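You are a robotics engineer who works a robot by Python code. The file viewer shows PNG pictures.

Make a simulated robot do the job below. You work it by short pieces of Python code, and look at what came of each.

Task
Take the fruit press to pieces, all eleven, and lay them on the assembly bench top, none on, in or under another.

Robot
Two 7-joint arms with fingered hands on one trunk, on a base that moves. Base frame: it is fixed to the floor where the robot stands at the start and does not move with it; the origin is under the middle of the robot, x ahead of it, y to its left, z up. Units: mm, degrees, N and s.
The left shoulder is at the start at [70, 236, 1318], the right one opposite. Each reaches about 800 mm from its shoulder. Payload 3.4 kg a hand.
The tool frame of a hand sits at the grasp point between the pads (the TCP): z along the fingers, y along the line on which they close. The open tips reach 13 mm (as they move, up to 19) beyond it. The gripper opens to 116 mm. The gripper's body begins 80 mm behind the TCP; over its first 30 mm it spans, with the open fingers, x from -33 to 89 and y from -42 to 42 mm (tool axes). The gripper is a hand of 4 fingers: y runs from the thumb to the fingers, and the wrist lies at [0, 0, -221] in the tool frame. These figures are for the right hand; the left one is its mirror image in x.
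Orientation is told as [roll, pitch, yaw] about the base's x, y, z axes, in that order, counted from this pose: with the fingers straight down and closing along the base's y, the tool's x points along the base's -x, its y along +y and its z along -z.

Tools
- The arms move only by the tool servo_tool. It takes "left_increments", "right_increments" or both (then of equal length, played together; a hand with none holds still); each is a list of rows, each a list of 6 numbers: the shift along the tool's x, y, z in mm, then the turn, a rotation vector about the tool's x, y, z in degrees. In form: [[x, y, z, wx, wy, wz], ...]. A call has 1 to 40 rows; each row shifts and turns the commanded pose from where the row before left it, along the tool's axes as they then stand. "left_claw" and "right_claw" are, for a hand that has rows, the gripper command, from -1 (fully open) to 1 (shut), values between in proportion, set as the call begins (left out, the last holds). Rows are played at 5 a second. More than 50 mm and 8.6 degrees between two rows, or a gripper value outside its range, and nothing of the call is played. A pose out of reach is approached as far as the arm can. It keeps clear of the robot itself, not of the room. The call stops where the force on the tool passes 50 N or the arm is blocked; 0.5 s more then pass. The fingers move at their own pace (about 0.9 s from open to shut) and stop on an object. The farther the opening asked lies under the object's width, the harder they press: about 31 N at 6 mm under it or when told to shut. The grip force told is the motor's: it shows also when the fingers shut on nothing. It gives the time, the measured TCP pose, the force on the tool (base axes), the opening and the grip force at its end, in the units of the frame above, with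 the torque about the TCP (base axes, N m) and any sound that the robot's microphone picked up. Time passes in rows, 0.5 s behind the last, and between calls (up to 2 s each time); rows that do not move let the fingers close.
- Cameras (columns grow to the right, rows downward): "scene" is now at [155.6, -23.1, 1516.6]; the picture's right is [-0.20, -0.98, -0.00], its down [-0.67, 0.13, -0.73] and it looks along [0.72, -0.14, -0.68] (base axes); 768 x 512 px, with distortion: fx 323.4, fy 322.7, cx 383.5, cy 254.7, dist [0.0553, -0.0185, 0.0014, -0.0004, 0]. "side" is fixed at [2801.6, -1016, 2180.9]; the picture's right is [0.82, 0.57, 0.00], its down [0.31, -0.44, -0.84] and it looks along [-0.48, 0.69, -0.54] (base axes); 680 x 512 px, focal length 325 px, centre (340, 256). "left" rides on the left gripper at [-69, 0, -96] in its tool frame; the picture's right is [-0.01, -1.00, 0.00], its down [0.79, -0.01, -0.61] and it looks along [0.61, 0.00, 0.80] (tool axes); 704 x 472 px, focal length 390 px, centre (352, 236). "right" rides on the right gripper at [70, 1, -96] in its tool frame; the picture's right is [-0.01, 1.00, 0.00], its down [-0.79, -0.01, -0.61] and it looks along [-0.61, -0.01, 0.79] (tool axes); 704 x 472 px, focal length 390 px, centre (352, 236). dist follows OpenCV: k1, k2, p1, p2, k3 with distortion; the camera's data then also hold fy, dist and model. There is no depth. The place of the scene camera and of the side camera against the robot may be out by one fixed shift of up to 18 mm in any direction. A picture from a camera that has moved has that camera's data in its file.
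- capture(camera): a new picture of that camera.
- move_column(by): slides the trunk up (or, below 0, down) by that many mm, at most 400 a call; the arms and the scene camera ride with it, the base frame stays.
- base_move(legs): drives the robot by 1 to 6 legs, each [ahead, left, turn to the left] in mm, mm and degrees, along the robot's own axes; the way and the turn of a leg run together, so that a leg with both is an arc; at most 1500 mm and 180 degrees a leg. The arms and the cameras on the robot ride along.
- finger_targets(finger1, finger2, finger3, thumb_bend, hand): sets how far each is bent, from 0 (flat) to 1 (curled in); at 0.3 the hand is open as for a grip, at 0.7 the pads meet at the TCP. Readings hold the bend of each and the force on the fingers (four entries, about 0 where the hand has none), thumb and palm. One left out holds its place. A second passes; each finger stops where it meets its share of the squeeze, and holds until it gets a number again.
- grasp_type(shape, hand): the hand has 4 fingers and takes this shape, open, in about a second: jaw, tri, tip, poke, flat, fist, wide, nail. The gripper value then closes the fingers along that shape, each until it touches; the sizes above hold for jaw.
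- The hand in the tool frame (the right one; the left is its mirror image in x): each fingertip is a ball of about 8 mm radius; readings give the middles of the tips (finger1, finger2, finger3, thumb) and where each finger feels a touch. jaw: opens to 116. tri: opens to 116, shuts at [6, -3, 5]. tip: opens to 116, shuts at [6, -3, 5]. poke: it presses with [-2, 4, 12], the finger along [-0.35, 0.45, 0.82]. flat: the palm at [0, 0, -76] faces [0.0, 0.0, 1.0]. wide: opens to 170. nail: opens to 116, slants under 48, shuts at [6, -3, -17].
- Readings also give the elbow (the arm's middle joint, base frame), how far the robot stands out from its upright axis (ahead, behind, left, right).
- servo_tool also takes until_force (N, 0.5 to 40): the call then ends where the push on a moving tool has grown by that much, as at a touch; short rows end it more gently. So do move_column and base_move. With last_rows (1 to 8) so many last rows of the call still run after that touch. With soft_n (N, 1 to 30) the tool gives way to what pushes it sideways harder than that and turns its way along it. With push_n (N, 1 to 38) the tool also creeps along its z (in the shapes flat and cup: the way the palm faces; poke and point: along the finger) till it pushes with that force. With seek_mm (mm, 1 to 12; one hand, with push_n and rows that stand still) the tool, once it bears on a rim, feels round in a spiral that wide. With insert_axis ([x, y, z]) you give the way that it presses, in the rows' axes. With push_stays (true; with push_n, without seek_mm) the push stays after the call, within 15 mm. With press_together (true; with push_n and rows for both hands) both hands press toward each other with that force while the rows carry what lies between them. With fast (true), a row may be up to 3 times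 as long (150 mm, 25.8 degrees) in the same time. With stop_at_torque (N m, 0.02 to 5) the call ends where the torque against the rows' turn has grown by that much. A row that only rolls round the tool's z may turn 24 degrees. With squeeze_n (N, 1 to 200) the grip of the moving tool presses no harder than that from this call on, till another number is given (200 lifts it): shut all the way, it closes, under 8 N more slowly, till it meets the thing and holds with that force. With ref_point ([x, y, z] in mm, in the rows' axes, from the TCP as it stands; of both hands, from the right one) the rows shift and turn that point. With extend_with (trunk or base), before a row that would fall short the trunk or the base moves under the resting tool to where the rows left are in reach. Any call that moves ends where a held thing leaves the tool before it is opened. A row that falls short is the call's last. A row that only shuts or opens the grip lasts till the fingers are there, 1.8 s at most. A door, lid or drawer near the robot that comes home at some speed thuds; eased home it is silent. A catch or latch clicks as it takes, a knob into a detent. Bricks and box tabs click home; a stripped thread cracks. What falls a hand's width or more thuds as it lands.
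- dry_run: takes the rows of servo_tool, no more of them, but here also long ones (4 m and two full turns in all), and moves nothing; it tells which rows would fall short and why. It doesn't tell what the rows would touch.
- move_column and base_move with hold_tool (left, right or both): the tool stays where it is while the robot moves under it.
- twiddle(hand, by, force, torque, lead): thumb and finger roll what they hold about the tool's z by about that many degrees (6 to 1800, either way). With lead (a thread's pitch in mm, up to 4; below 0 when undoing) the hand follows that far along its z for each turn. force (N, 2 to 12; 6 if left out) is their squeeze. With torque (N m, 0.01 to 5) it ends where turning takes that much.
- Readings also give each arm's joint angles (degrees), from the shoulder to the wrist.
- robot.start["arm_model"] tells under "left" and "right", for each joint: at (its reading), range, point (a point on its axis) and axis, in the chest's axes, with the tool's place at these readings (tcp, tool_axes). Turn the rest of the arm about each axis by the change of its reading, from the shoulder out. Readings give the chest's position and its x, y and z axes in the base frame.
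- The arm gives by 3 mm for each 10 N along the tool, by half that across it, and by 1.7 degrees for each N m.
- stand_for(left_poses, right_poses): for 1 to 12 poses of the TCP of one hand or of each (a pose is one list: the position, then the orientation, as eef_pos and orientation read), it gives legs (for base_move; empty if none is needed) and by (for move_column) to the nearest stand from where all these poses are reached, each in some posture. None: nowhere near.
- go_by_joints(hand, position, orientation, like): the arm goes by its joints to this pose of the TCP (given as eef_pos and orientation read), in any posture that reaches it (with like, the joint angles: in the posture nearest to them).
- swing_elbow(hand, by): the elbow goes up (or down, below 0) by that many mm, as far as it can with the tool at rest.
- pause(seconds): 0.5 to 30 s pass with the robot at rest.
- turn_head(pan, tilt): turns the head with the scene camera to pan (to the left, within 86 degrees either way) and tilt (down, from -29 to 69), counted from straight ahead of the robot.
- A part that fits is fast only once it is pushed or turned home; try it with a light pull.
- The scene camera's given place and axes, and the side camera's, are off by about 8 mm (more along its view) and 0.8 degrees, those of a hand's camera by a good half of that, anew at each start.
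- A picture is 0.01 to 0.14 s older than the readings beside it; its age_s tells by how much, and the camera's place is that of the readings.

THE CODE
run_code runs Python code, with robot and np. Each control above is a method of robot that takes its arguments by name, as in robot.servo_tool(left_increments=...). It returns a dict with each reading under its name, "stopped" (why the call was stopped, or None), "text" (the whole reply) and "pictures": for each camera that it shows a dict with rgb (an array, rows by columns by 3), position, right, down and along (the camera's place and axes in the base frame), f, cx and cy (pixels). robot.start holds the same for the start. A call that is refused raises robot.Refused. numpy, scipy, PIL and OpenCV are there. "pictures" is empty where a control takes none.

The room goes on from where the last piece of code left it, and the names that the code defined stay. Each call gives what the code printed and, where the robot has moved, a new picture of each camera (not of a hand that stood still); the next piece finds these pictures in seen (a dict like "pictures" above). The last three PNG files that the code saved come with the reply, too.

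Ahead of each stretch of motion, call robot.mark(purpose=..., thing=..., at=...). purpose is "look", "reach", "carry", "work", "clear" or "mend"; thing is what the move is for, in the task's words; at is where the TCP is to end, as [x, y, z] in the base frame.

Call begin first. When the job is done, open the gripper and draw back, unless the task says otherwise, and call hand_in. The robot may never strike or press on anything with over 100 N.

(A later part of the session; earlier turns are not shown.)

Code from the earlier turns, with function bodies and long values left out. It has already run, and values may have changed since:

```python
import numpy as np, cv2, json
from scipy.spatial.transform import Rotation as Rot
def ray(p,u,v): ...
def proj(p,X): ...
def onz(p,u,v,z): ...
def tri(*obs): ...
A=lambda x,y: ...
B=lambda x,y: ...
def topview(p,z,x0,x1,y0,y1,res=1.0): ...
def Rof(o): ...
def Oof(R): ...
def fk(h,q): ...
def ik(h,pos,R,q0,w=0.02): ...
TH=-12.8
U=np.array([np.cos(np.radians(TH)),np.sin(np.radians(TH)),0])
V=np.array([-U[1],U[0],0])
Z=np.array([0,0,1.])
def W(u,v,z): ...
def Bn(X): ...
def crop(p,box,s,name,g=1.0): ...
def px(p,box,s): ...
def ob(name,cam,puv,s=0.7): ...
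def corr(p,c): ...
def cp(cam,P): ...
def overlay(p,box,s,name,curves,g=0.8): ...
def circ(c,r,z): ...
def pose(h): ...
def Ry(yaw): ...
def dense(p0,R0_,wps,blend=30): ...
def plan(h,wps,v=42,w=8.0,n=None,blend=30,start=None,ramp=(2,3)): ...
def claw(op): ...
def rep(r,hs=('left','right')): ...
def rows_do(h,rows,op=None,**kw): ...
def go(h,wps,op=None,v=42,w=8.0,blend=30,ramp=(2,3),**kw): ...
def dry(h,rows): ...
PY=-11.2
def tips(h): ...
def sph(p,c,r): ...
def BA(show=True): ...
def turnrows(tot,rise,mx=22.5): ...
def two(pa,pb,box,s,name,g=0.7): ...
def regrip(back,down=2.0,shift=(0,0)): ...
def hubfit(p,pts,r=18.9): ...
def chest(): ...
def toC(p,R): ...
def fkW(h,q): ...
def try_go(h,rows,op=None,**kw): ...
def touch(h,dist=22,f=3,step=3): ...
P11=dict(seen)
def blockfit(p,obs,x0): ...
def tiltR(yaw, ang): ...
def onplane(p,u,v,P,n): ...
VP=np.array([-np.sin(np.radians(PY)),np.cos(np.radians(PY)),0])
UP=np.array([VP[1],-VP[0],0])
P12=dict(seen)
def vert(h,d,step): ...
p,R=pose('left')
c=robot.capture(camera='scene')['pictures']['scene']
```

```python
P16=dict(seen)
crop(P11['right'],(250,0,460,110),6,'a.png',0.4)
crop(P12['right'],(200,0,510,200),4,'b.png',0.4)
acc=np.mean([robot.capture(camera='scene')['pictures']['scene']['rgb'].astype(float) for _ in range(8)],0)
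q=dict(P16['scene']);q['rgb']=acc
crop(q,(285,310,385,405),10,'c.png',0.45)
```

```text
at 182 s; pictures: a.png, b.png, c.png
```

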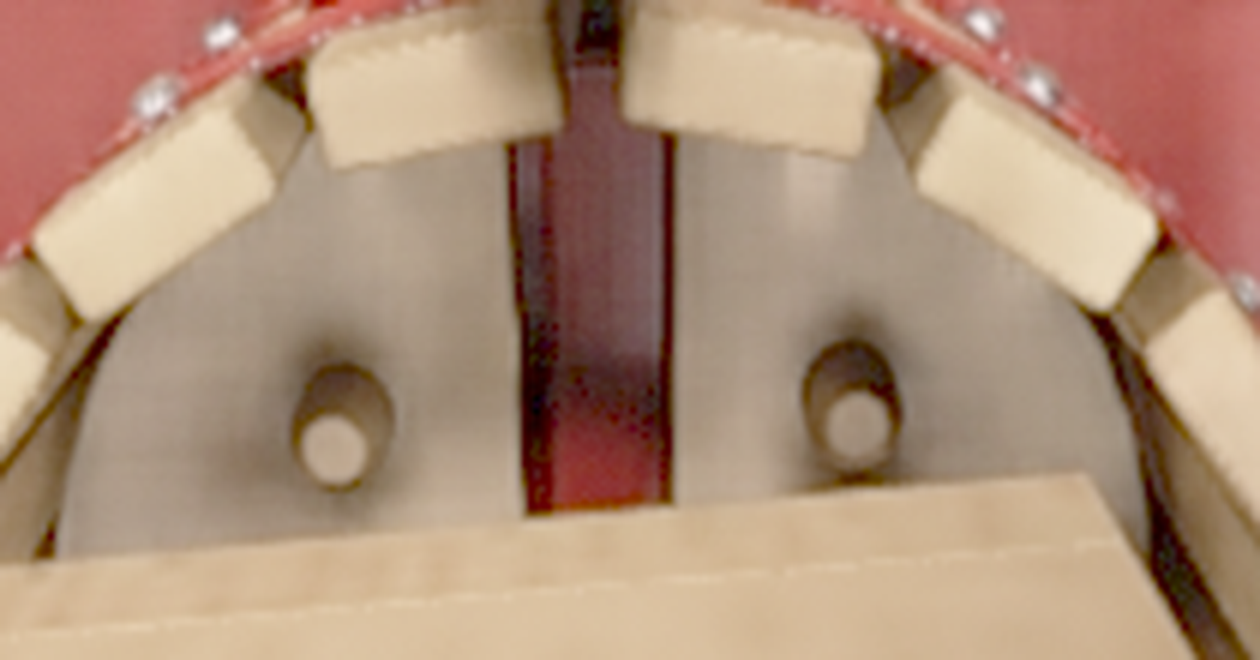

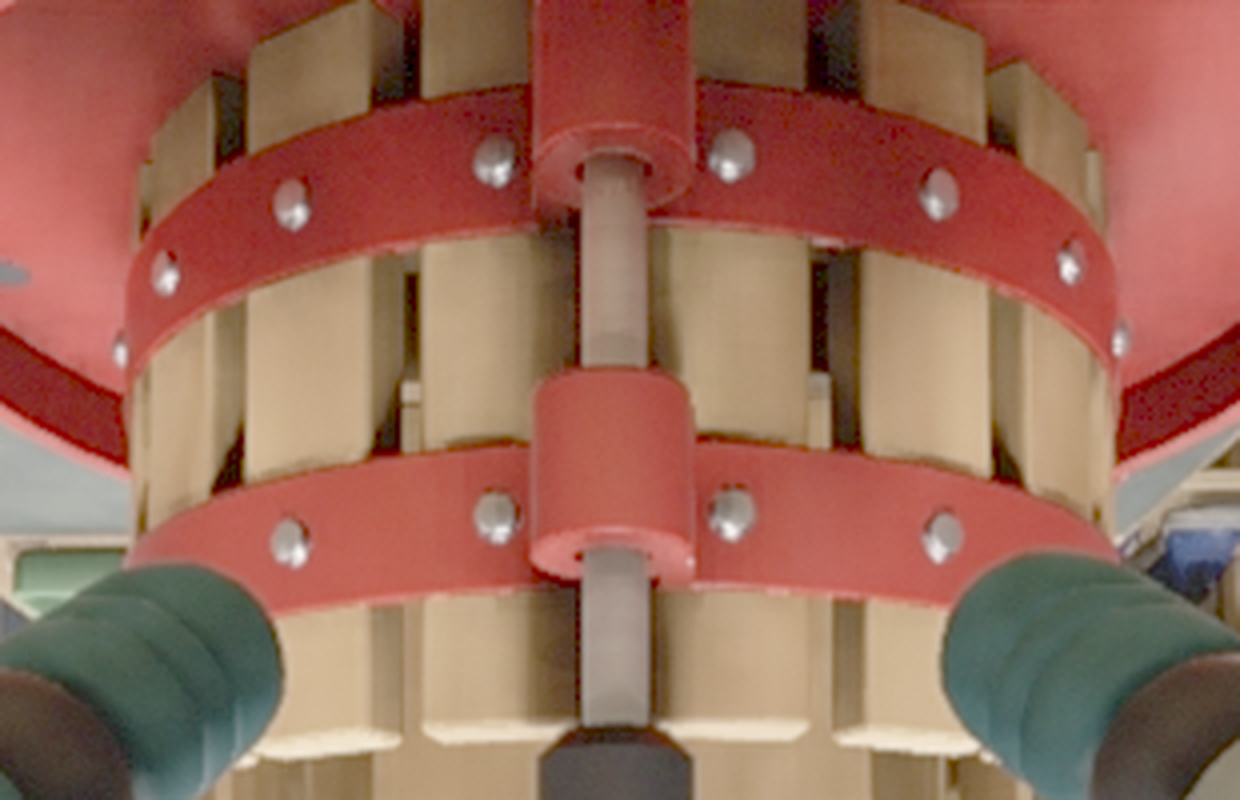

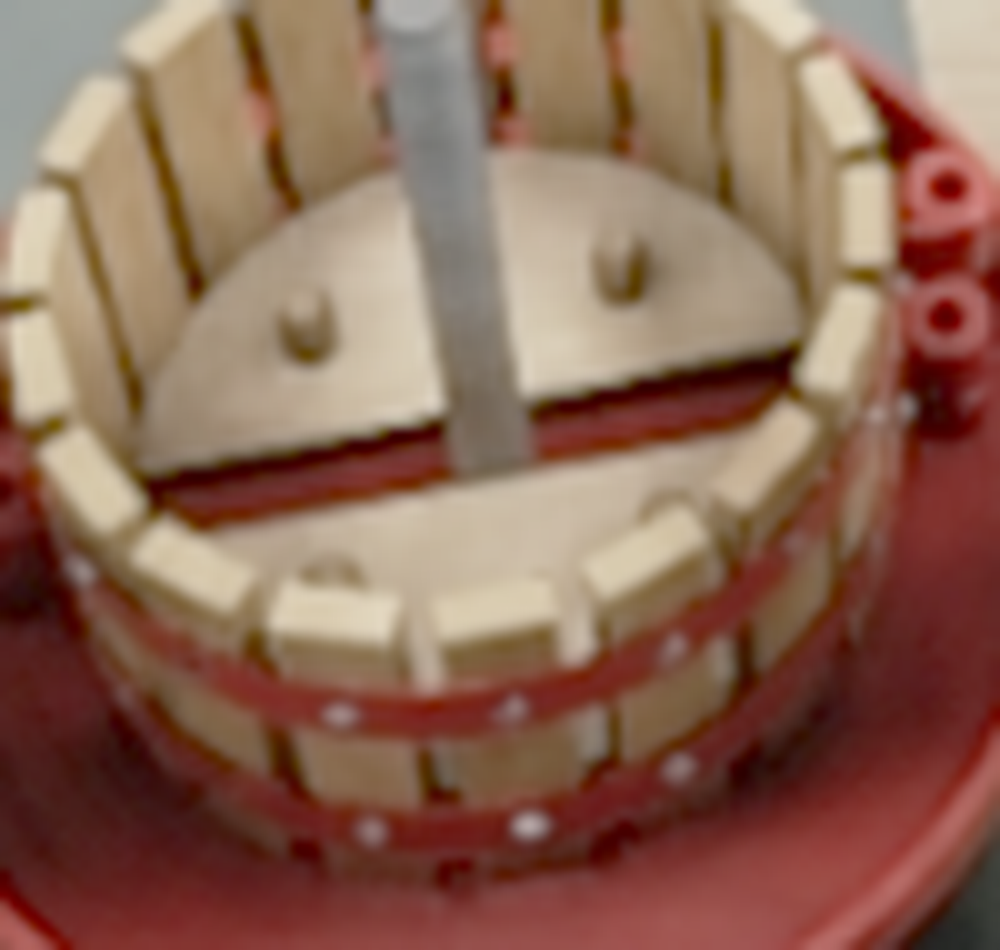

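```python
AX=np.array([616.8,-382.1,0])
def pol(r,a,z): t=np.radians(a+PY);return AX+np.array([r*np.cos(t),r*np.sin(t),z])
Rn=Ry(PY+100);Tn=pol(75,190,978)
robot.mark(purpose='reach',thing='near basket half',at=Tn.round().tolist())
r=try_go('right',plan('right',[(Tn+62*Z,Rn)]),op=40)
```

```text
t 185.3 stopped: None []
  right [542.0, -380.5, 1037.4] bench [ -73.5  -15.2 1037.4] [0.0, 0.0, 88.5] F [-0.1, -0.9, -0.4] T [0.0, 0.0, 0.03] open 39.4 grip 0.1 ff [0.0, 0.0, 0.1, 0.0, 0.0, 0.0] q [80.2, 18.4, -89.1, 97.1, 80.3, -89.0, -112.5]
at 185 s; pictures: scene, right, side
```

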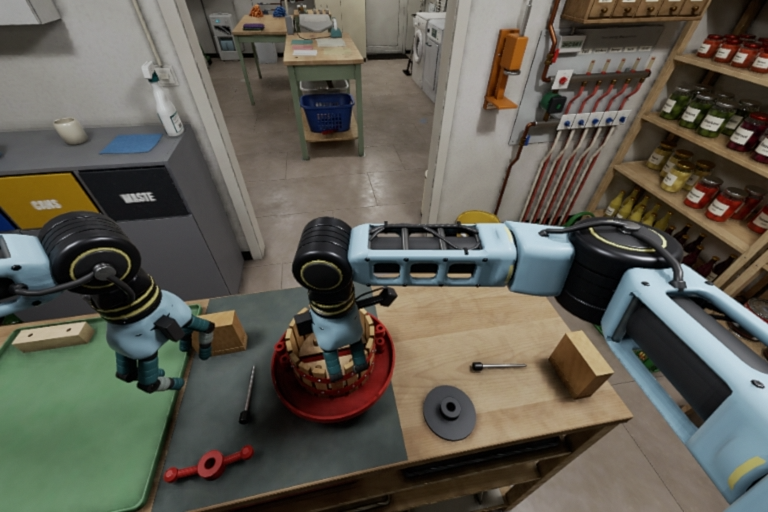

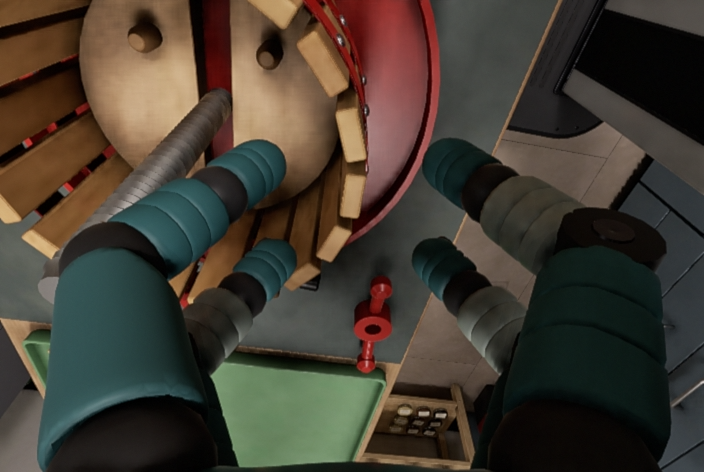

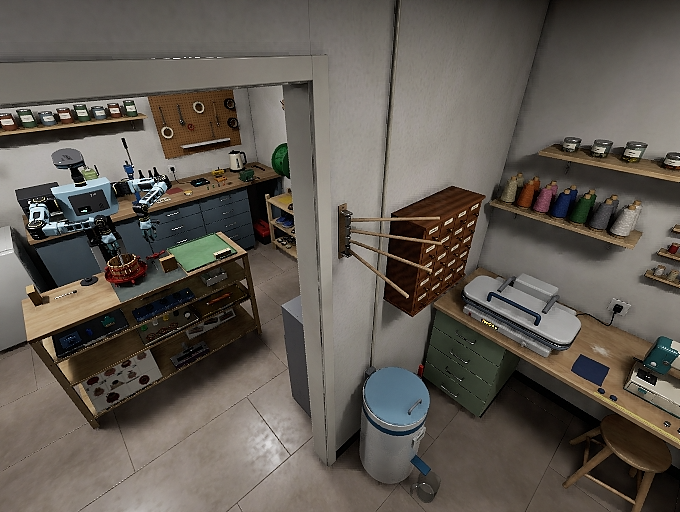

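```python
P17=dict(seen);p=cp('right',P17);pp,RR=pose('right')
def Pf(X): d=np.array(X)-AX;return np.array([d@UP,d@VP,d[2]])
for u,v in((351,127),(352.5,190),(323,62)):
    x=onz(p,u,v,999.5);print(Pf(x),'tool',RR.T@(x-pp))
p11=cp('right',P11);s16=cp('scene',P16)
print('far dowel top',[Pf(tri((p,140,40),(p11,250+333/6-.5,450/6-.5),(s16,285+618/10-.5,310+243/10-.5))[0])])
print('near dowel top',[Pf(tri((p,267.5,60),(p11,250+857/6-.5,423/6-.5))[0])])
crop(P17['right'],(60,0,380,230),4,'a.png',0.6)
for z in(927,):
    print([Pf(onz(p,u,v,z)) for u,v in((192,0),(199,100),(230,0),(233,130),(80,50),(338,130),(300,195),(125,155))])
```

```text
[-68.7 -31.2 999.5] tool [18.9 -1.8 37.9]
[-73.5  -5.2 999.5] tool [-7.6 -1.5 37.9]
[-56.1 -51.7 999.5] tool [ 41.2 -10.8  37.9]
far dowel top [array([ 33.2, -31.2, 932.8])]
near dowel top [array([-28. , -34.3, 938.2])]
[array([  9.1, -51.4, 927. ]), array([  9.3,  -4.9, 927. ]), array([ -8.3, -54.2, 927. ]), array([ -8.3,   9.2, 927. ]), array([ 65.6, -20.7, 927. ]), array([-66.2,  -0.2, 927. ]), array([-48.6,  45.4, 927. ]), array([ 54.2,  34.6, 927. ])]
at 185 s; pictures: a.png
```

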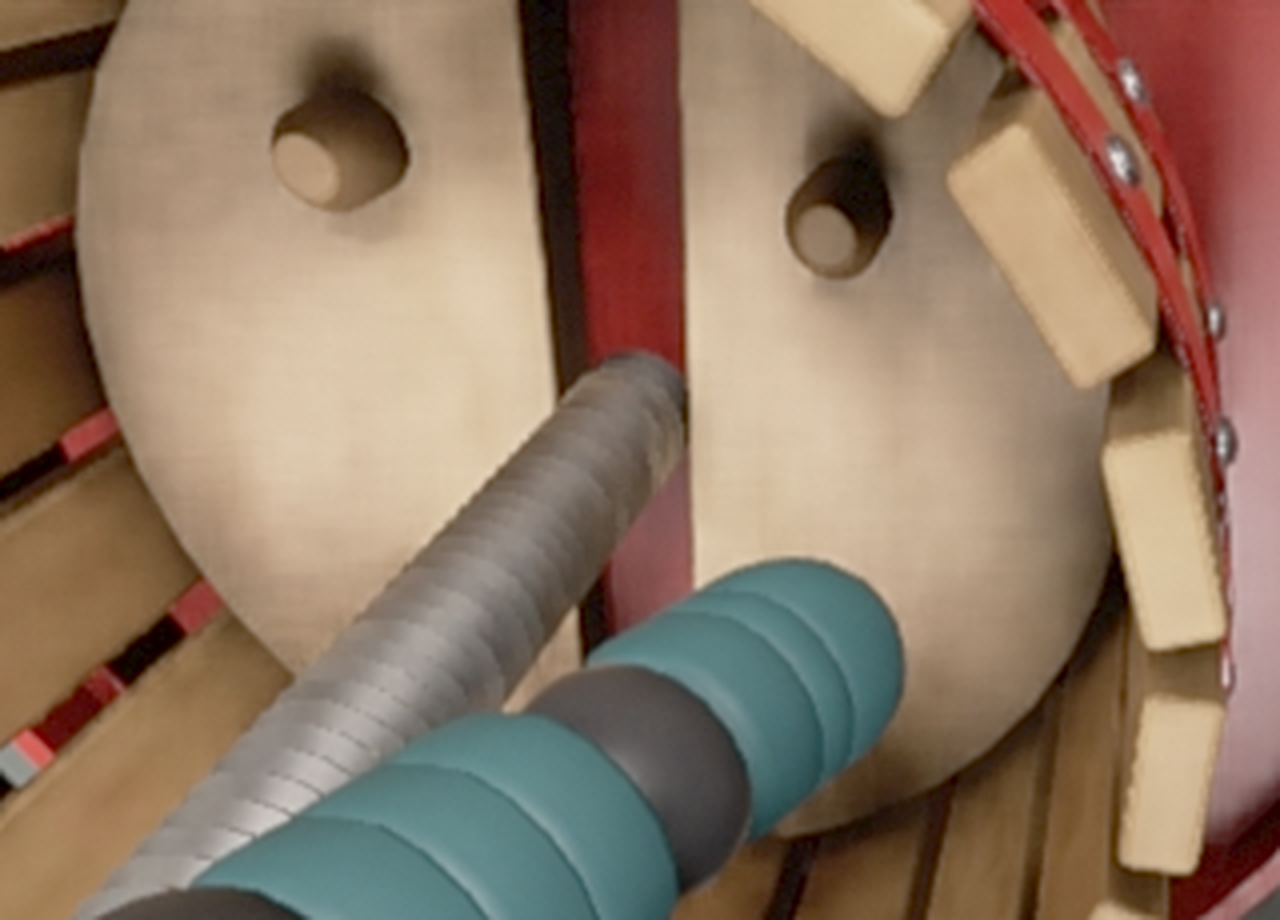

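```python
S16=px(s16,(262,285),7);R17=px(p,(60,0),4)
for n,a,b in(('stv0',S16(507,603),R17(1170,785)),('stv1',S16(612,560),R17(1165,540)),('stv2',S16(700,497),R17(1052,252))):
    x,e=tri(a,b);print(n,Pf(x),e,'scene@999',Pf(onz(*a,999)),'hand@999',Pf(onz(*b,999)))
print('spindle',Pf(onz(*S16(453,180),1064.5)),proj(p,[AX+1064.5*Z,AX+920*Z]))
cv=[[pol(76.3,a,999)] for a in range(0,360,20)]+[[AX+z*Z] for z in(1064.5,1000,915)]
overlay(p,(0,0,450,330),3,'a.png',cv)
```

```text
stv0 [-74.6  -0.2 994.5] [0.7, 0.7] scene@999 [-77.6  -0.8 999. ] hand@999 [-73.8  -2.2 999. ]
stv1 [-69.5 -26.7 994.8] [0.2, 0.2] scene@999 [-71.9 -26.8 999. ] hand@999 [-69.1 -28.2 999. ]
stv2 [-55.9 -50.3 992.8] [0.4, 0.4] scene@999 [-59.8 -50.3 999. ] hand@999 [-55.9 -51.4 999. ]
spindle [  -0.9   -0.8 1064.5] [[ 73.5 294.5]
 [220.7 107.3]]
at 185 s; pictures: a.png
```

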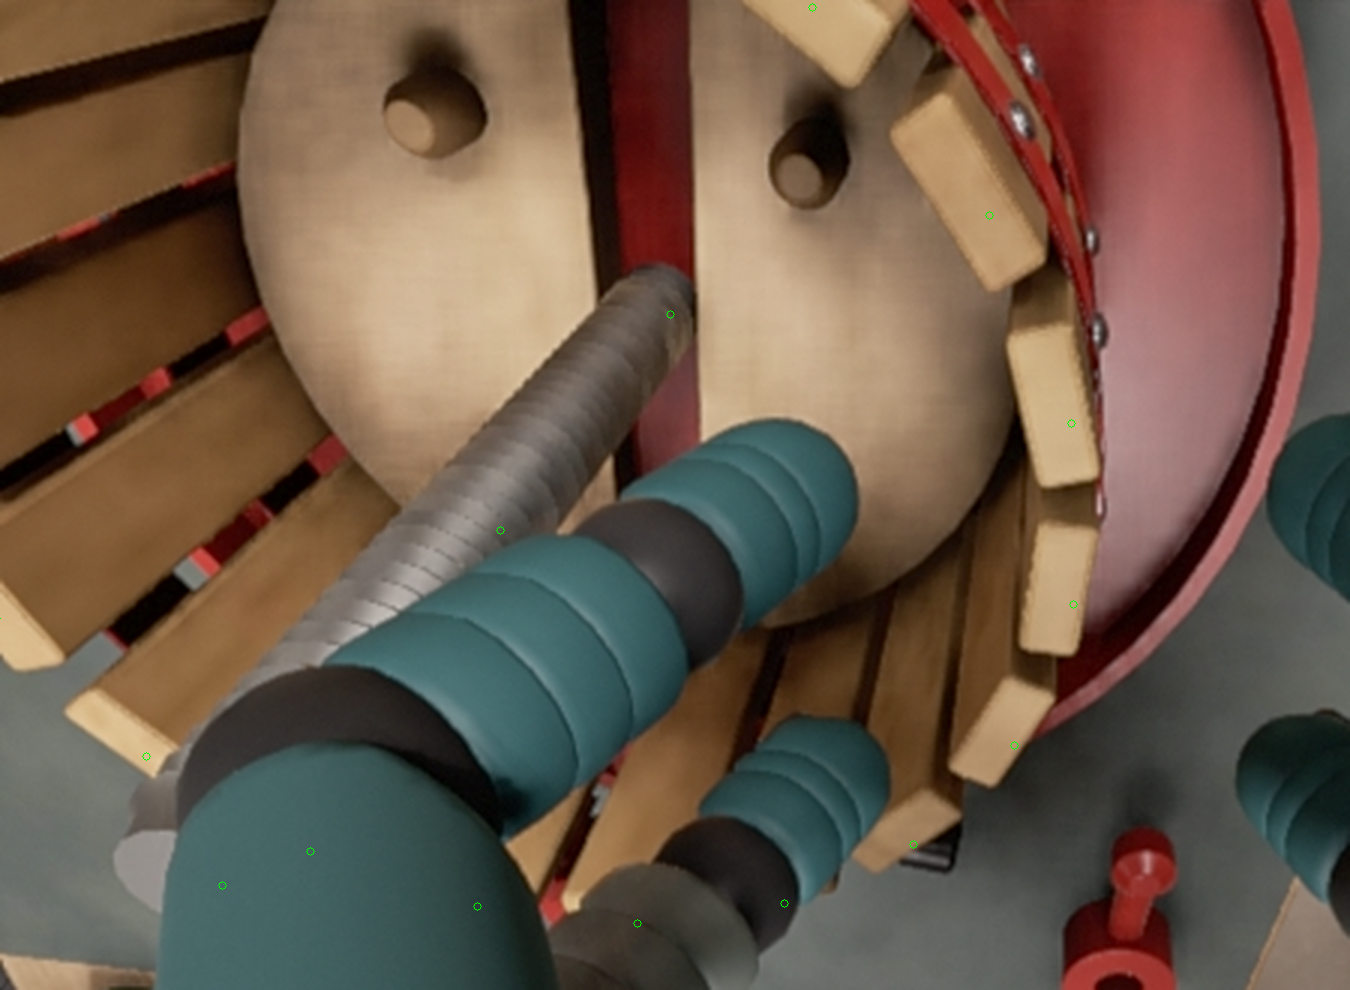

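```python
Tn=pol(75,190,978)+1.8*UP-1.3*VP
r=try_go('right',plan('right',[(Tn,Rn)],v=18),op=34)
r=rows_do('right',[[0]*6],op=0,squeeze_n=31)
print(r['right_fingertips'])
```

```text
t 187.0 stopped: None []
  right [544.6, -381.8, 980.1] bench [-70.6 -15.8 980.1] [0.2, 0.3, 89.3] F [-0.5, -0.3, -0.6] T [0.0, 0.02, -0.01] open 33.0 grip 0.0 ff [0.1, 0.0, 0.0, 0.0, 0.0, 0.0] q [75.0, 17.4, -93.0, 93.0, 75.2, -83.7, -114.8]
t 188.8 stopped: None ['right_touch: [[18.3, 5.3, 4.4], [-18.3, 5.8, 3.9], [-19.7, -3.6, 3.6], [19.0, -3.1, 3.0]]']
  right [544.6, -381.8, 979.6] bench [-70.6 -15.8 979.6] [0.2, 0.2, 89.3] F [0.0, -0.5, 0.1] T [0.03, 0.02, 0.03] open 5.2 grip 31.4 ff [27.5, 29.2, 27.1, 0.1, 29.2, 0.0] q [74.9, 17.4, -93.0, 93.1, 75.1, -83.6, -114.8]
[[19.5, 11.0, 4.2], [-18.9, 9.9, 3.2], [-19.6, -7.3, 4.6], [17.9, -7.4, 1.7]]
at 189 s; pictures: scene, right, side
```

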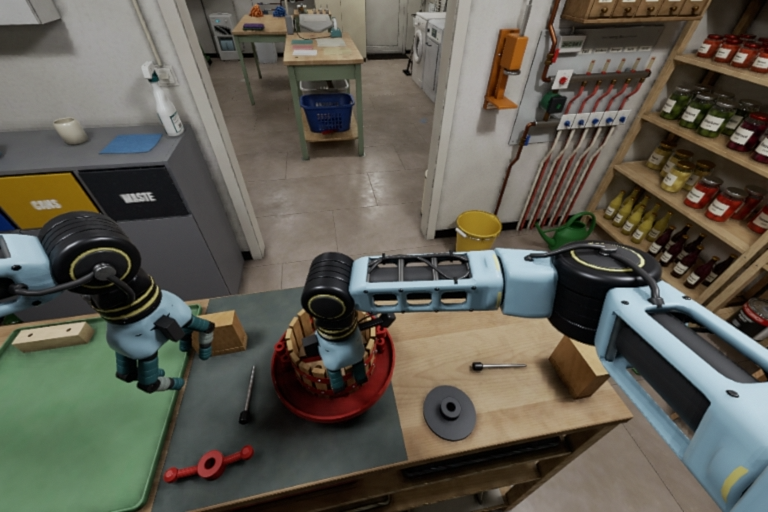

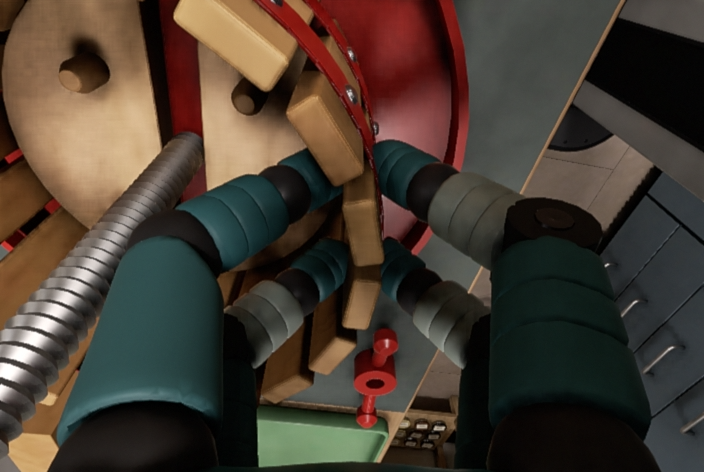

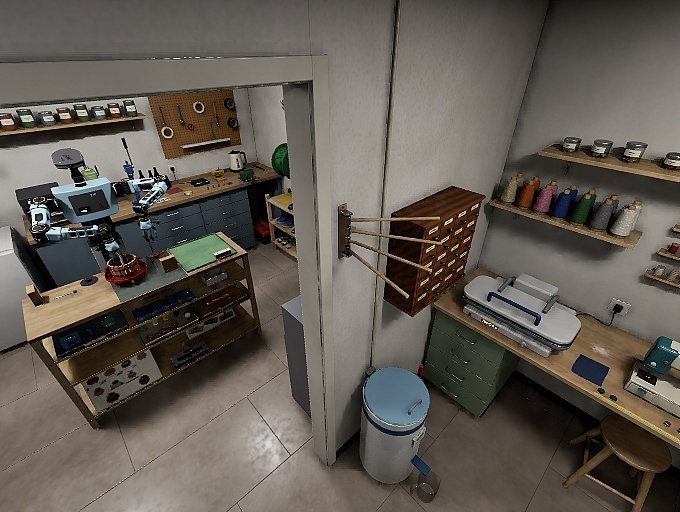

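```python
P18=dict(seen)
robot.mark(purpose='work',thing='near basket half',at=(Tn-26*UP+16*Z).round().tolist())
p,R=pose('right');Tn0=p.copy()
r=try_go('right',plan('right',[(p+9*Z-1*UP,R,5),(p+16*Z-26*UP,R)],v=5,ramp=(1,1)),until_force=10)
print(r['right_fingertips'])
```

```text
t 190.9 stopped: None ['right_touch: [[17.2, 5.6, 4.1], [-18.5, 6.4, 3.4], [-19.3, -3.3, 4.3], [19.4, -3.8, 3.1]]']
  right [518.9, -378.2, 996.5] bench [-96.5 -18.  996.5] [0.2, 0.3, 89.2] F [0.8, -0.5, -2.8] T [-0.02, 0.07, 0.0] open 5.3 grip 30.5 ff [28.3, 29.0, 27.3, 0.1, 29.7, 0.1] q [76.7, 19.6, -93.2, 100.6, 76.2, -85.2, -109.7]
[[19.5, 11.0, 4.2], [-18.9, 9.9, 3.2], [-19.6, -7.3, 4.6], [17.9, -7.4, 1.7]]
at 191 s; pictures: scene, right, side
```

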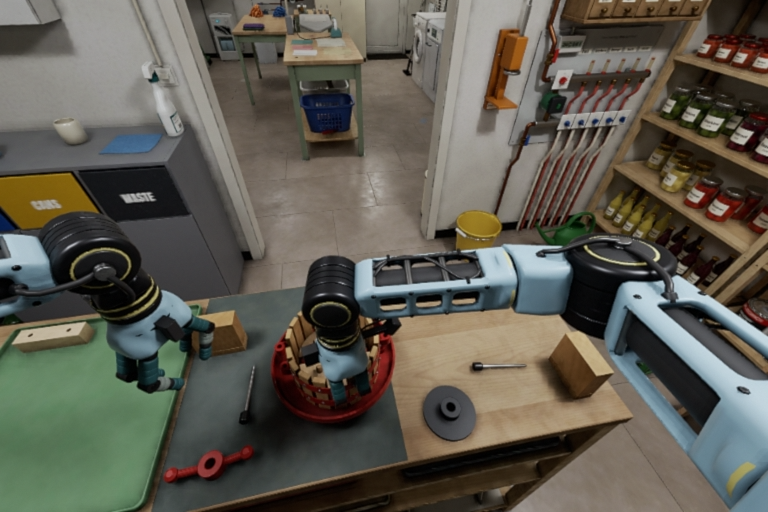

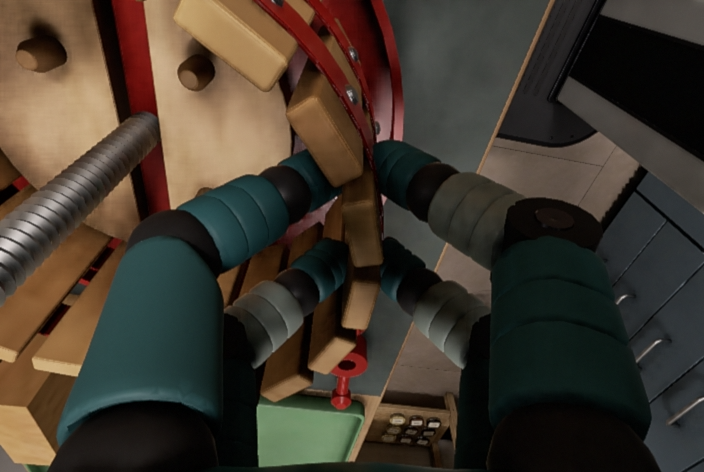

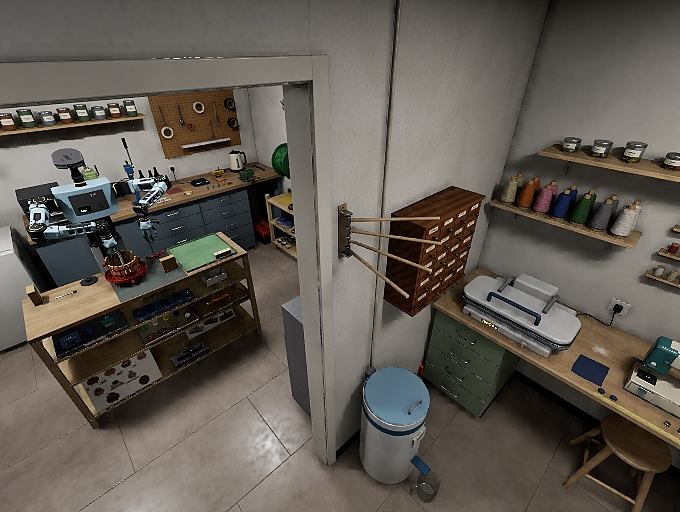

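```python
from scipy.spatial import cKDTree
def halfpts(a0):
    pts=[pol(r_,a,z) for r_ in(72,84) for a in np.arange(a0-88,a0+89,4) for z in np.arange(902,1000,8)]
    for s,(z0,z1) in((1,(920,938)),(-1,(964,982))):
        # upper knuckle at a0+90, lower at a0-90
        c=pol(94.5,a0-90*s,0);pts+=[c+[9*np.cos(t),9*np.sin(t),z] for t in np.linspace(0,6.28,10) for z in(z0,z1)]
    return np.array(pts)
def cyl(c,r_,z0,z1): return np.array([[c[0]+r_*np.cos(t),c[1]+r_*np.sin(t),z] for t in np.linspace(0,6.28,max(8,int(r_))) for z in np.linspace(z0,z1,max(2,int((z1-z0)/5)))])
def boxpts(u0,u1,v0,v1,z): return np.array([W(u,v,zz) for u in np.linspace(u0,u1,12) for v in np.linspace(v0,v1,12) for zz in np.linspace(861,z,10)])
OBST={'spindle':cyl(AX,8,910,1065),'rim':cyl(AX,121,900,917),'boards':np.vstack([cyl(AX,r_,925,941 if 35<r_<55 else 928) for r_ in(15,25,38,45,52,60,69)]),
      'blockR':boxpts(-142,-52,-498,-462,956),'plate':cyl(W(-123,-205,0),19,861,886),'pinR':boxpts(-70,-40,-410,-285,878),'far':halfpts(0)}
def clearance(h,rows,ptsT,obst,start=None):
    p,R=start or pose(h);trees={k:cKDTree(v) for k,v in obst.items()};out={k:[] for k in obst};low=[]
    for row in rows:
        for f in(.5,.5):
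            row=np.array(row,float);p=p+R@row[:3]*f;R=R@Rot.from_rotvec(row[3:]*f,degrees=True).as_matrix()
            Q=p+ptsT@R.T
            for k,t in trees.items(): out[k].append(t.query(Q)[0].min())
    return {k:(round(min(v)),int(np.argmin(v))//2) for k,v in out.items()}
p,R=pose('right');Rn0=R.copy()
HT=(halfpts(180)-Tn0)@Rn0;cT=(AX+902*Z-Tn0)@Rn0
Ra=Rot.from_euler('z',-90+TH-PY,degrees=True).as_matrix()@Ry(89.2);Ta=W(95,-410,860.5)-Ra@cT
print(Bn(Ta),Oof(Ra))
rowsA=plan('right',[(p+48*Z-16*UP,Ry(89),25),(W(-115,-200,1050),Ry(80),70),(Ta+105*Z-40*U,Ry(12),70),(Ta+12*Z,Ra)],v=34,w=7)
print(len(rowsA),clearance('right',rowsA,HT,OBST));print(robot.dry_run(right_increments=rowsA+[[0,0,8,0,0,0]]*3)['text'])
```

```text
[  80.8 -338.9  937.8] [ 0.   0.  -2.4]
22 {'spindle': (22, 4), 'rim': (12, 0), 'boards': (8, 0), 'blockR': (49, 19), 'plate': (85, 5), 'pinR': (43, 20), 'far': (11, 0)}
every row is in reach
right fingertips at the last pose, as now bent (base frame): [[600.0, -718.0, 921.0], [638.0, -721.0, 921.0], [638.0, -739.0, 921.0], [601.0, -736.0, 922.0]]
at 191 s; pictures: scene, side
```

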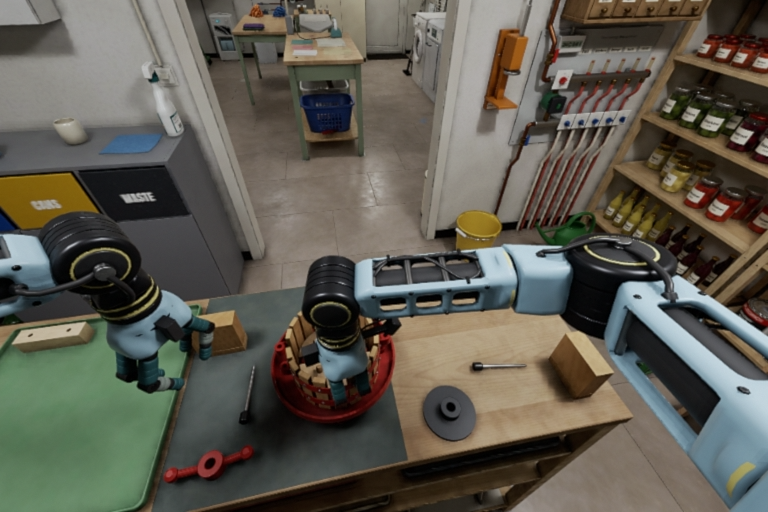

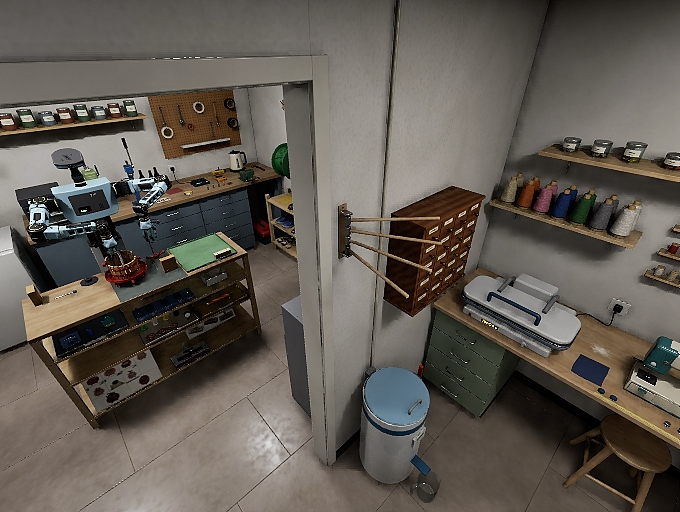

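```python
robot.mark(purpose='carry',thing='near basket half',at=Ta.round().tolist())
r=rows_do('right',rowsA)
r=touch('right',24,4)
```

```text
t 195.9 stopped: None ['right_touch: [[18.2, 6.9, 4.5], [-18.2, 6.3, 3.9], [-18.8, -4.0, 3.3], [19.2, -3.4, 2.7]]']
  right [618.8, -730.7, 945.1] bench [  79.  -339.6  945.1] [0.3, -0.2, -2.4] F [-0.4, -0.3, -1.8] T [0.07, 0.02, 0.04] open 5.2 grip 31.3 ff [27.9, 30.0, 29.0, 0.1, 28.9, 0.1] q [71.5, 40.5, -85.9, 57.9, 82.4, -75.5, -82.4]
t 197.8 stopped: stopped in row 7 (right hand): the force on the tool changed by as much as was asked; the commanded pose now lies on the row's line, as far along as the tool got ['right_touch: [[17.3, 5.9, 4.0], [-18.6, 5.6, 3.5], [-18.6, -4.2, 3.8], [19.6, -3.3, 2.8]]']
  right [619.4, -730.5, 934.4] bench [  79.6 -339.3  934.4] [0.1, -0.1, -2.5] F [-0.1, 1.3, -0.6] T [-0.08, -0.04, 0.01] open 5.3 grip 30.5 ff [27.8, 31.2, 30.0, 0.0, 29.1, 0.0] q [70.3, 39.4, -85.7, 56.0, 81.9, -74.3, -83.1]
at 198 s; pictures: scene, right, side
```

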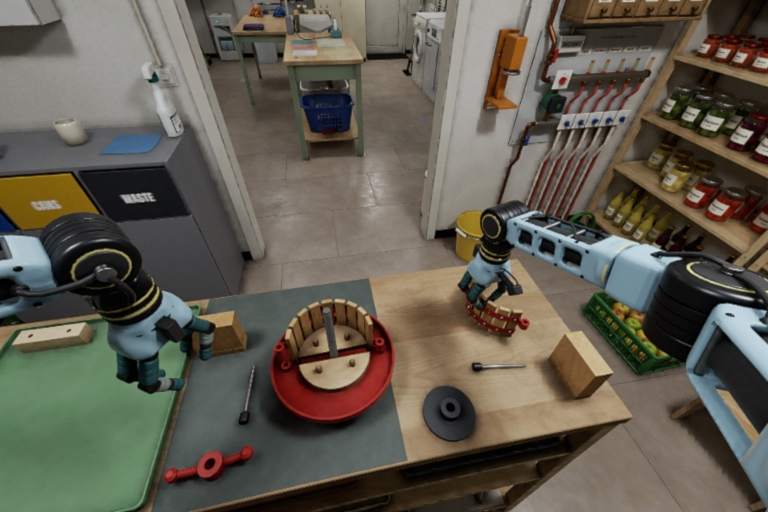

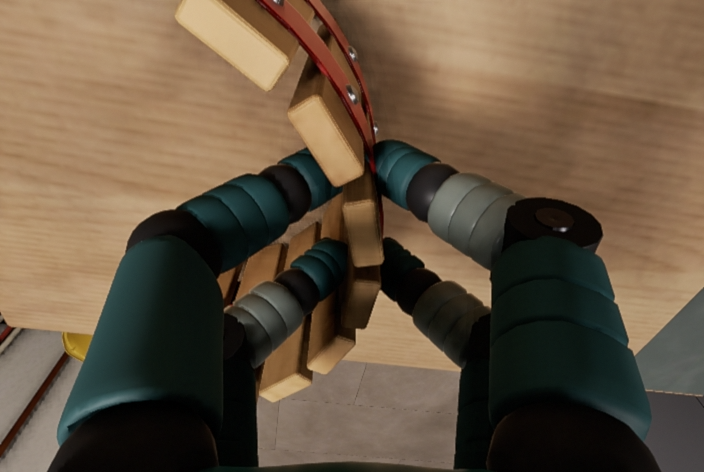

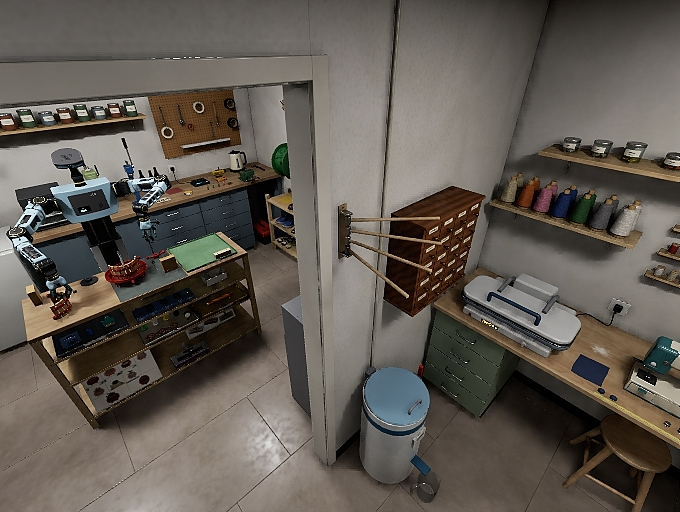

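```python
robot.mark(purpose='clear',thing='near basket half',at=(Ta+60*Z).round().tolist())
p,R=pose('right')
r=rows_do('right',[[0]*6]*2+plan('right',[(p+52*Z,R)],v=26,ramp=(2,0)),op=38)
Rf=Ry(PY+60);Tf=pol(75,-30,978)
robot.mark(purpose='reach',thing='far basket half',at=Tf.round().tolist())
r=try_go('right',plan('right',[(W(72,-290,1045),Ry(8),50),(Tf+58*Z,Rf)],ramp=(1,3)),op=40)
```

```text
t 200.3 stopped: None []
  right [617.3, -731.1, 985.9] bench [  77.6 -340.4  985.9] [0.2, -0.1, -2.5] F [1.8, 0.0, 0.6] T [0.03, -0.01, 0.03] open 38.4 grip 0.1 ff [0.0, 0.1, 0.1, 0.0, 0.0, 0.1] q [74.3, 43.5, -83.7, 63.2, 82.0, -80.4, -80.5]
t 202.9 stopped: None []
  right [674.5, -429.8, 1037.5] bench [  66.7  -33.9 1037.5] [-0.2, -0.1, 48.8] F [-0.2, 0.1, -0.6] T [-0.01, -0.03, 0.01] open 40.4 grip 0.0 ff [0.0, 0.0, 0.0, 0.0, 0.0, 0.0] q [80.7, 5.3, -85.0, 54.6, 79.9, -87.8, -102.3]
at 203 s; pictures: scene, right, side
```

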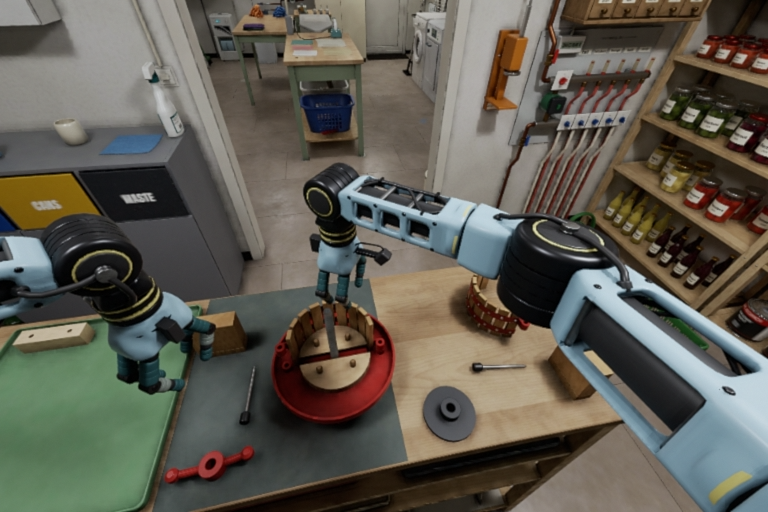

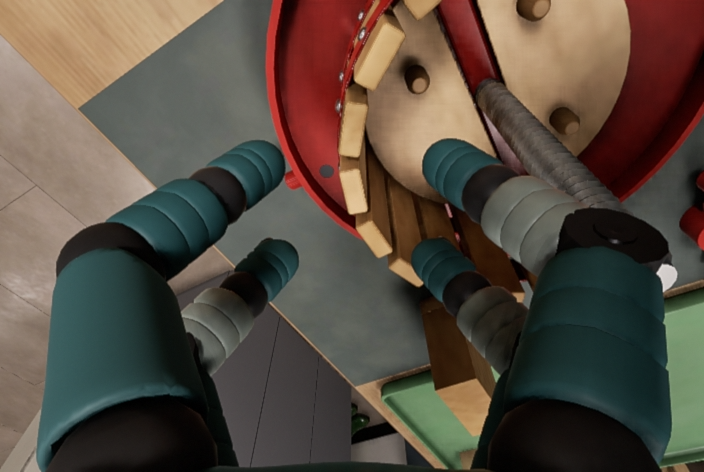

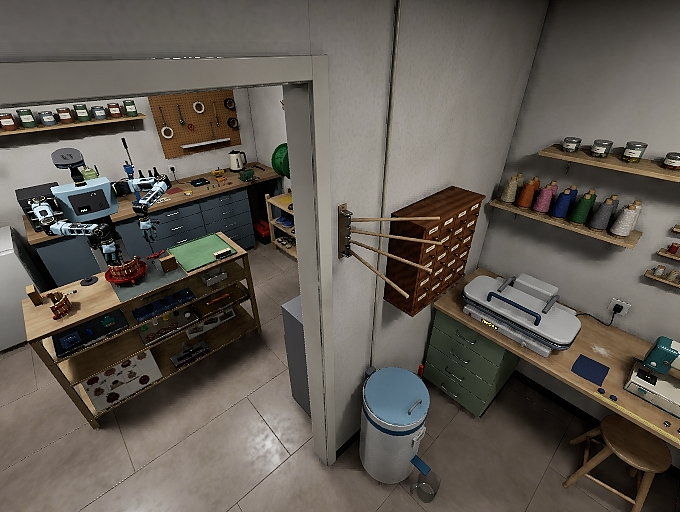

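```python
P19=dict(seen);p=cp('right',P19);pp,RR=pose('right')
a=onz(p,352,120,998);b=onz(p,354,186,998);m=(a+b)/2
print(Pf(a),Pf(b),RR.T@(m-pp),Pf(pol(75,-30,998)))
Tf=np.r_[(m[:2]*0.6+pol(75,-30,0)[:2]*0.4),978]
r=try_go('right',plan('right',[(Tf,Rf)],v=18),op=34)
r=rows_do('right',[[0]*6],op=0,squeeze_n=31)
print(r['right_fingertips'])
```

```text
[ 58.2 -53.  998. ] [ 71.7 -28.7 998. ] [ 5.1 -1.7 39.5] [ 65.  -37.5 998. ]
t 204.5 stopped: None []
  right [672.7, -434.6, 978.9] bench [ 66.  -39.  978.9] [-0.1, 0.0, 48.8] F [-1.1, 0.4, -0.5] T [0.01, -0.01, -0.02] open 34.9 grip 0.0 ff [0.0, 0.0, 0.1, 0.0, 0.1, 0.1] q [76.1, 4.0, -89.0, 50.2, 79.1, -81.0, -104.6]
t 207.5 stopped: None ['right_touch: [[18.8, 7.1, 3.8], [-19.3, 5.8, 3.7], [-17.6, -3.0, 3.5], [18.0, -0.6, 2.7]]']
  right [672.4, -434.4, 979.1] bench [ 65.6 -38.8 979.1] [-0.1, -0.1, 48.8] F [0.8, 0.6, 0.0] T [0.01, -0.02, -0.03] open 4.9 grip 21.3 ff [20.1, 19.2, 19.7, 0.0, 19.1, 0.0] q [76.1, 4.2, -89.0, 50.5, 79.1, -81.1, -104.4]
[[18.5, 12.4, 3.6], [-18.5, 11.1, 3.8], [-19.1, -7.5, 4.3], [18.9, -5.8, 2.8]]
at 207 s; pictures: scene, right, side
```

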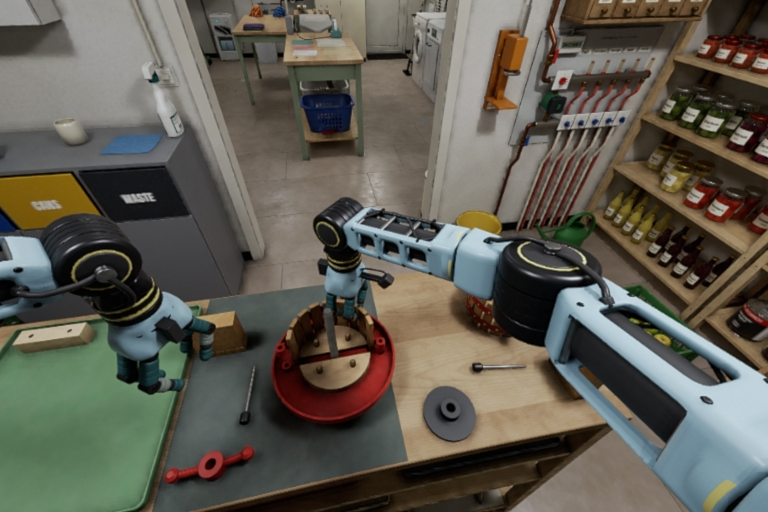

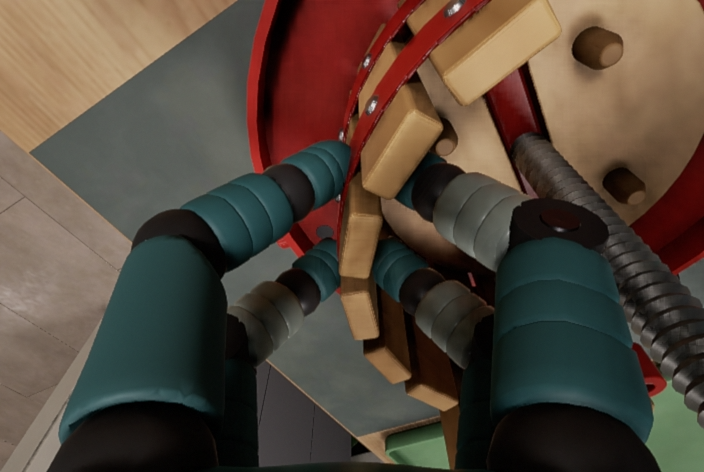

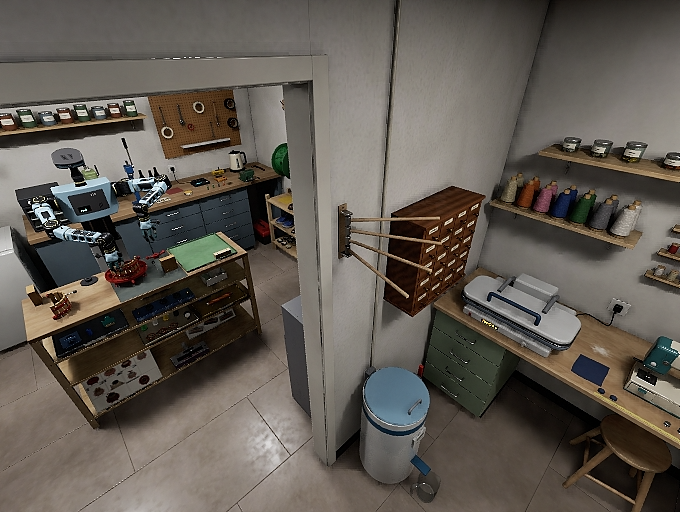

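```python
P20=dict(seen)
p,R=pose('right');Tf0=p.copy();Rf0=R.copy()
HTf=(halfpts(0)-Tf0)@Rf0;cTf=(AX+902*Z-Tf0)@Rf0
Rb=Rot.from_euler('z',-90+TH-PY,degrees=True).as_matrix()@Ry(48.8);Tb=W(97,-180,858)-Rb@cTf
robot.mark(purpose='carry',thing='far basket half',at=Tb.round().tolist())
r=try_go('right',[[0]*6]*2+plan('right',[(p+6*Z+2*UP,R,3),(p+56*Z+5*UP,R)],v=10,ramp=(2,2)))
OB2={k:v for k,v in OBST.items() if k!='far'};OB2['halfA']=Ta+HT@Ra.T;OB2['blockL']=boxpts(81,118,194,285,956)
p,R=pose('right')
rowsB=plan('right',[(W(62,-105,1042),Ry(12),50),(Tb+95*Z+12*V,Ry(-36),55),(Tb+12*Z,Rb)],v=34,w=7)
print(Bn(Tb),Oof(Rb),len(rowsB),clearance('right',rowsB,HTf,OB2));print(robot.dry_run(right_increments=rowsB+[[0,0,8,0,0,0]]*3)['text'])
```

```text
t 209.8 stopped: None ['right_touch: [[18.7, 8.2, 3.0], [-18.5, 7.3, 4.2], [-17.5, -1.9, 4.3], [18.0, -1.3, 3.0]]']
  right [678.9, -435.8, 1032.6] bench [  72.3  -38.7 1032.6] [-0.2, 0.0, 48.8] F [-0.5, -0.2, -2.7] T [-0.12, -0.01, -0.01] open 4.8 grip 30.7 ff [27.9, 27.3, 27.5, 0.0, 26.9, 0.0] q [80.8, 5.1, -85.8, 52.7, 80.4, -87.1, -103.9]
[  56.5 -244.9  935. ] [  0.    0.  -42.8] 17 {'spindle': (59, 3), 'rim': (43, 9), 'boards': (24, 2), 'blockR': (233, 16), 'plate': (95, 16), 'pinR': (85, 16), 'halfA': (62, 16), 'blockL': (125, 0)}
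every row is in reach
right fingertips at the last pose, as now bent (base frame): [[611.0, -611.0, 920.0], [638.0, -637.0, 919.0], [626.0, -651.0, 919.0], [599.0, -624.0, 921.0]]
at 210 s; pictures: scene, right, side
```

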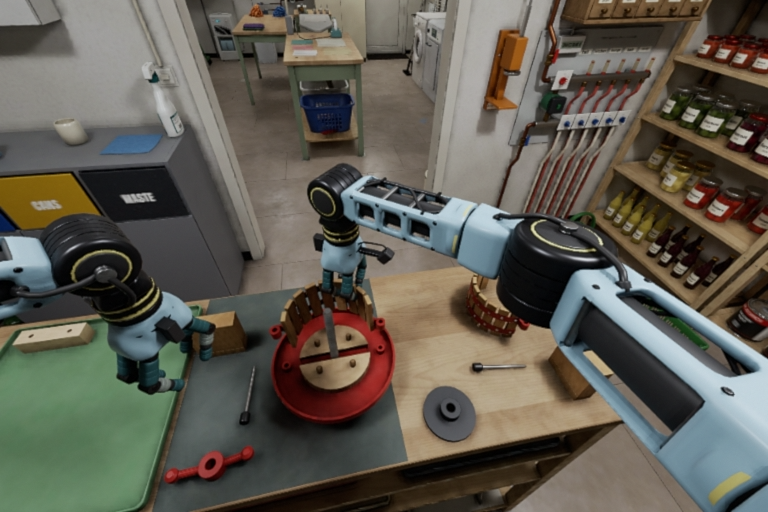

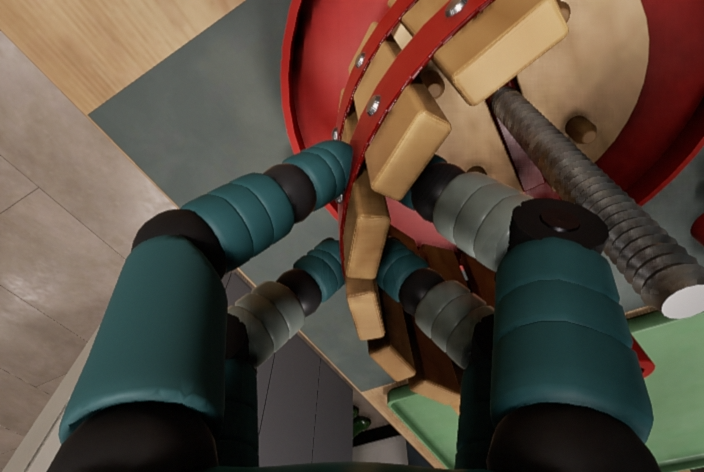

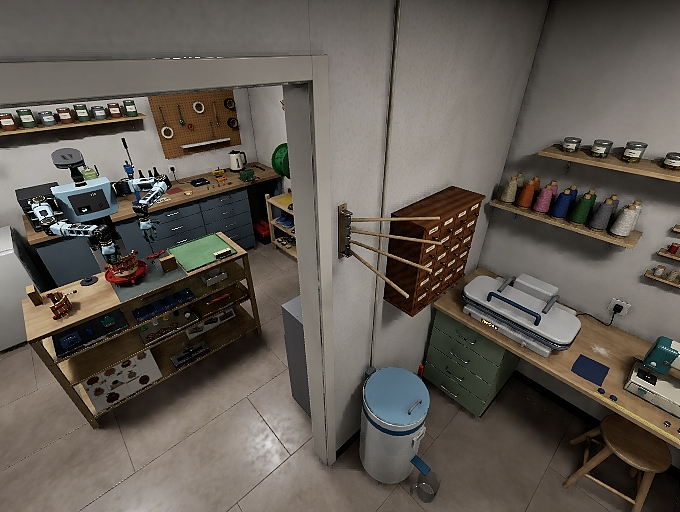

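```python
rowsB=plan('right',[(W(62,-105,1042),Ry(12),50),(Tb+95*Z+12*V,Ry(-36),55),(Tb+16*Z,Rb)],v=34,w=7)
r=try_go('right',rowsB)
r=touch('right',27,4)
```

```text
t 214.8 stopped: None ['right_touch: [[19.1, 9.0, 3.5], [-19.0, 7.1, 4.2], [-17.5, -2.6, 4.1], [18.2, -1.3, 3.0]]']
  right [618.0, -631.6, 951.9] bench [  56.3 -243.2  951.9] [-0.1, 0.3, -42.8] F [0.0, 0.0, -2.6] T [0.03, 0.09, 0.0] open 4.8 grip 31.4 ff [28.1, 28.8, 29.4, 0.0, 26.8, 0.0] q [69.4, 36.9, -83.4, 71.2, 76.4, -79.2, -25.2]
t 217.0 stopped: stopped in row 9 (right hand): the force on the tool changed by as much as was asked; the commanded pose now lies on the row's line, as far along as the tool got ['right_touch: [[18.9, 7.3, 3.8], [-19.1, 6.1, 4.2], [-17.7, -3.2, 4.1], [17.1, -1.8, 2.9]]']
  right [617.4, -631.3, 931.6] bench [  55.6 -243.   931.6] [0.2, 0.0, -42.9] F [-0.2, 0.4, 0.0] T [-0.04, -0.07, -0.04] open 4.8 grip 31.2 ff [28.3, 30.7, 32.7, 0.0, 26.8, 0.0] q [68.1, 36.1, -85.1, 69.3, 76.1, -76.0, -25.5]
at 217 s; pictures: scene, right, side
```

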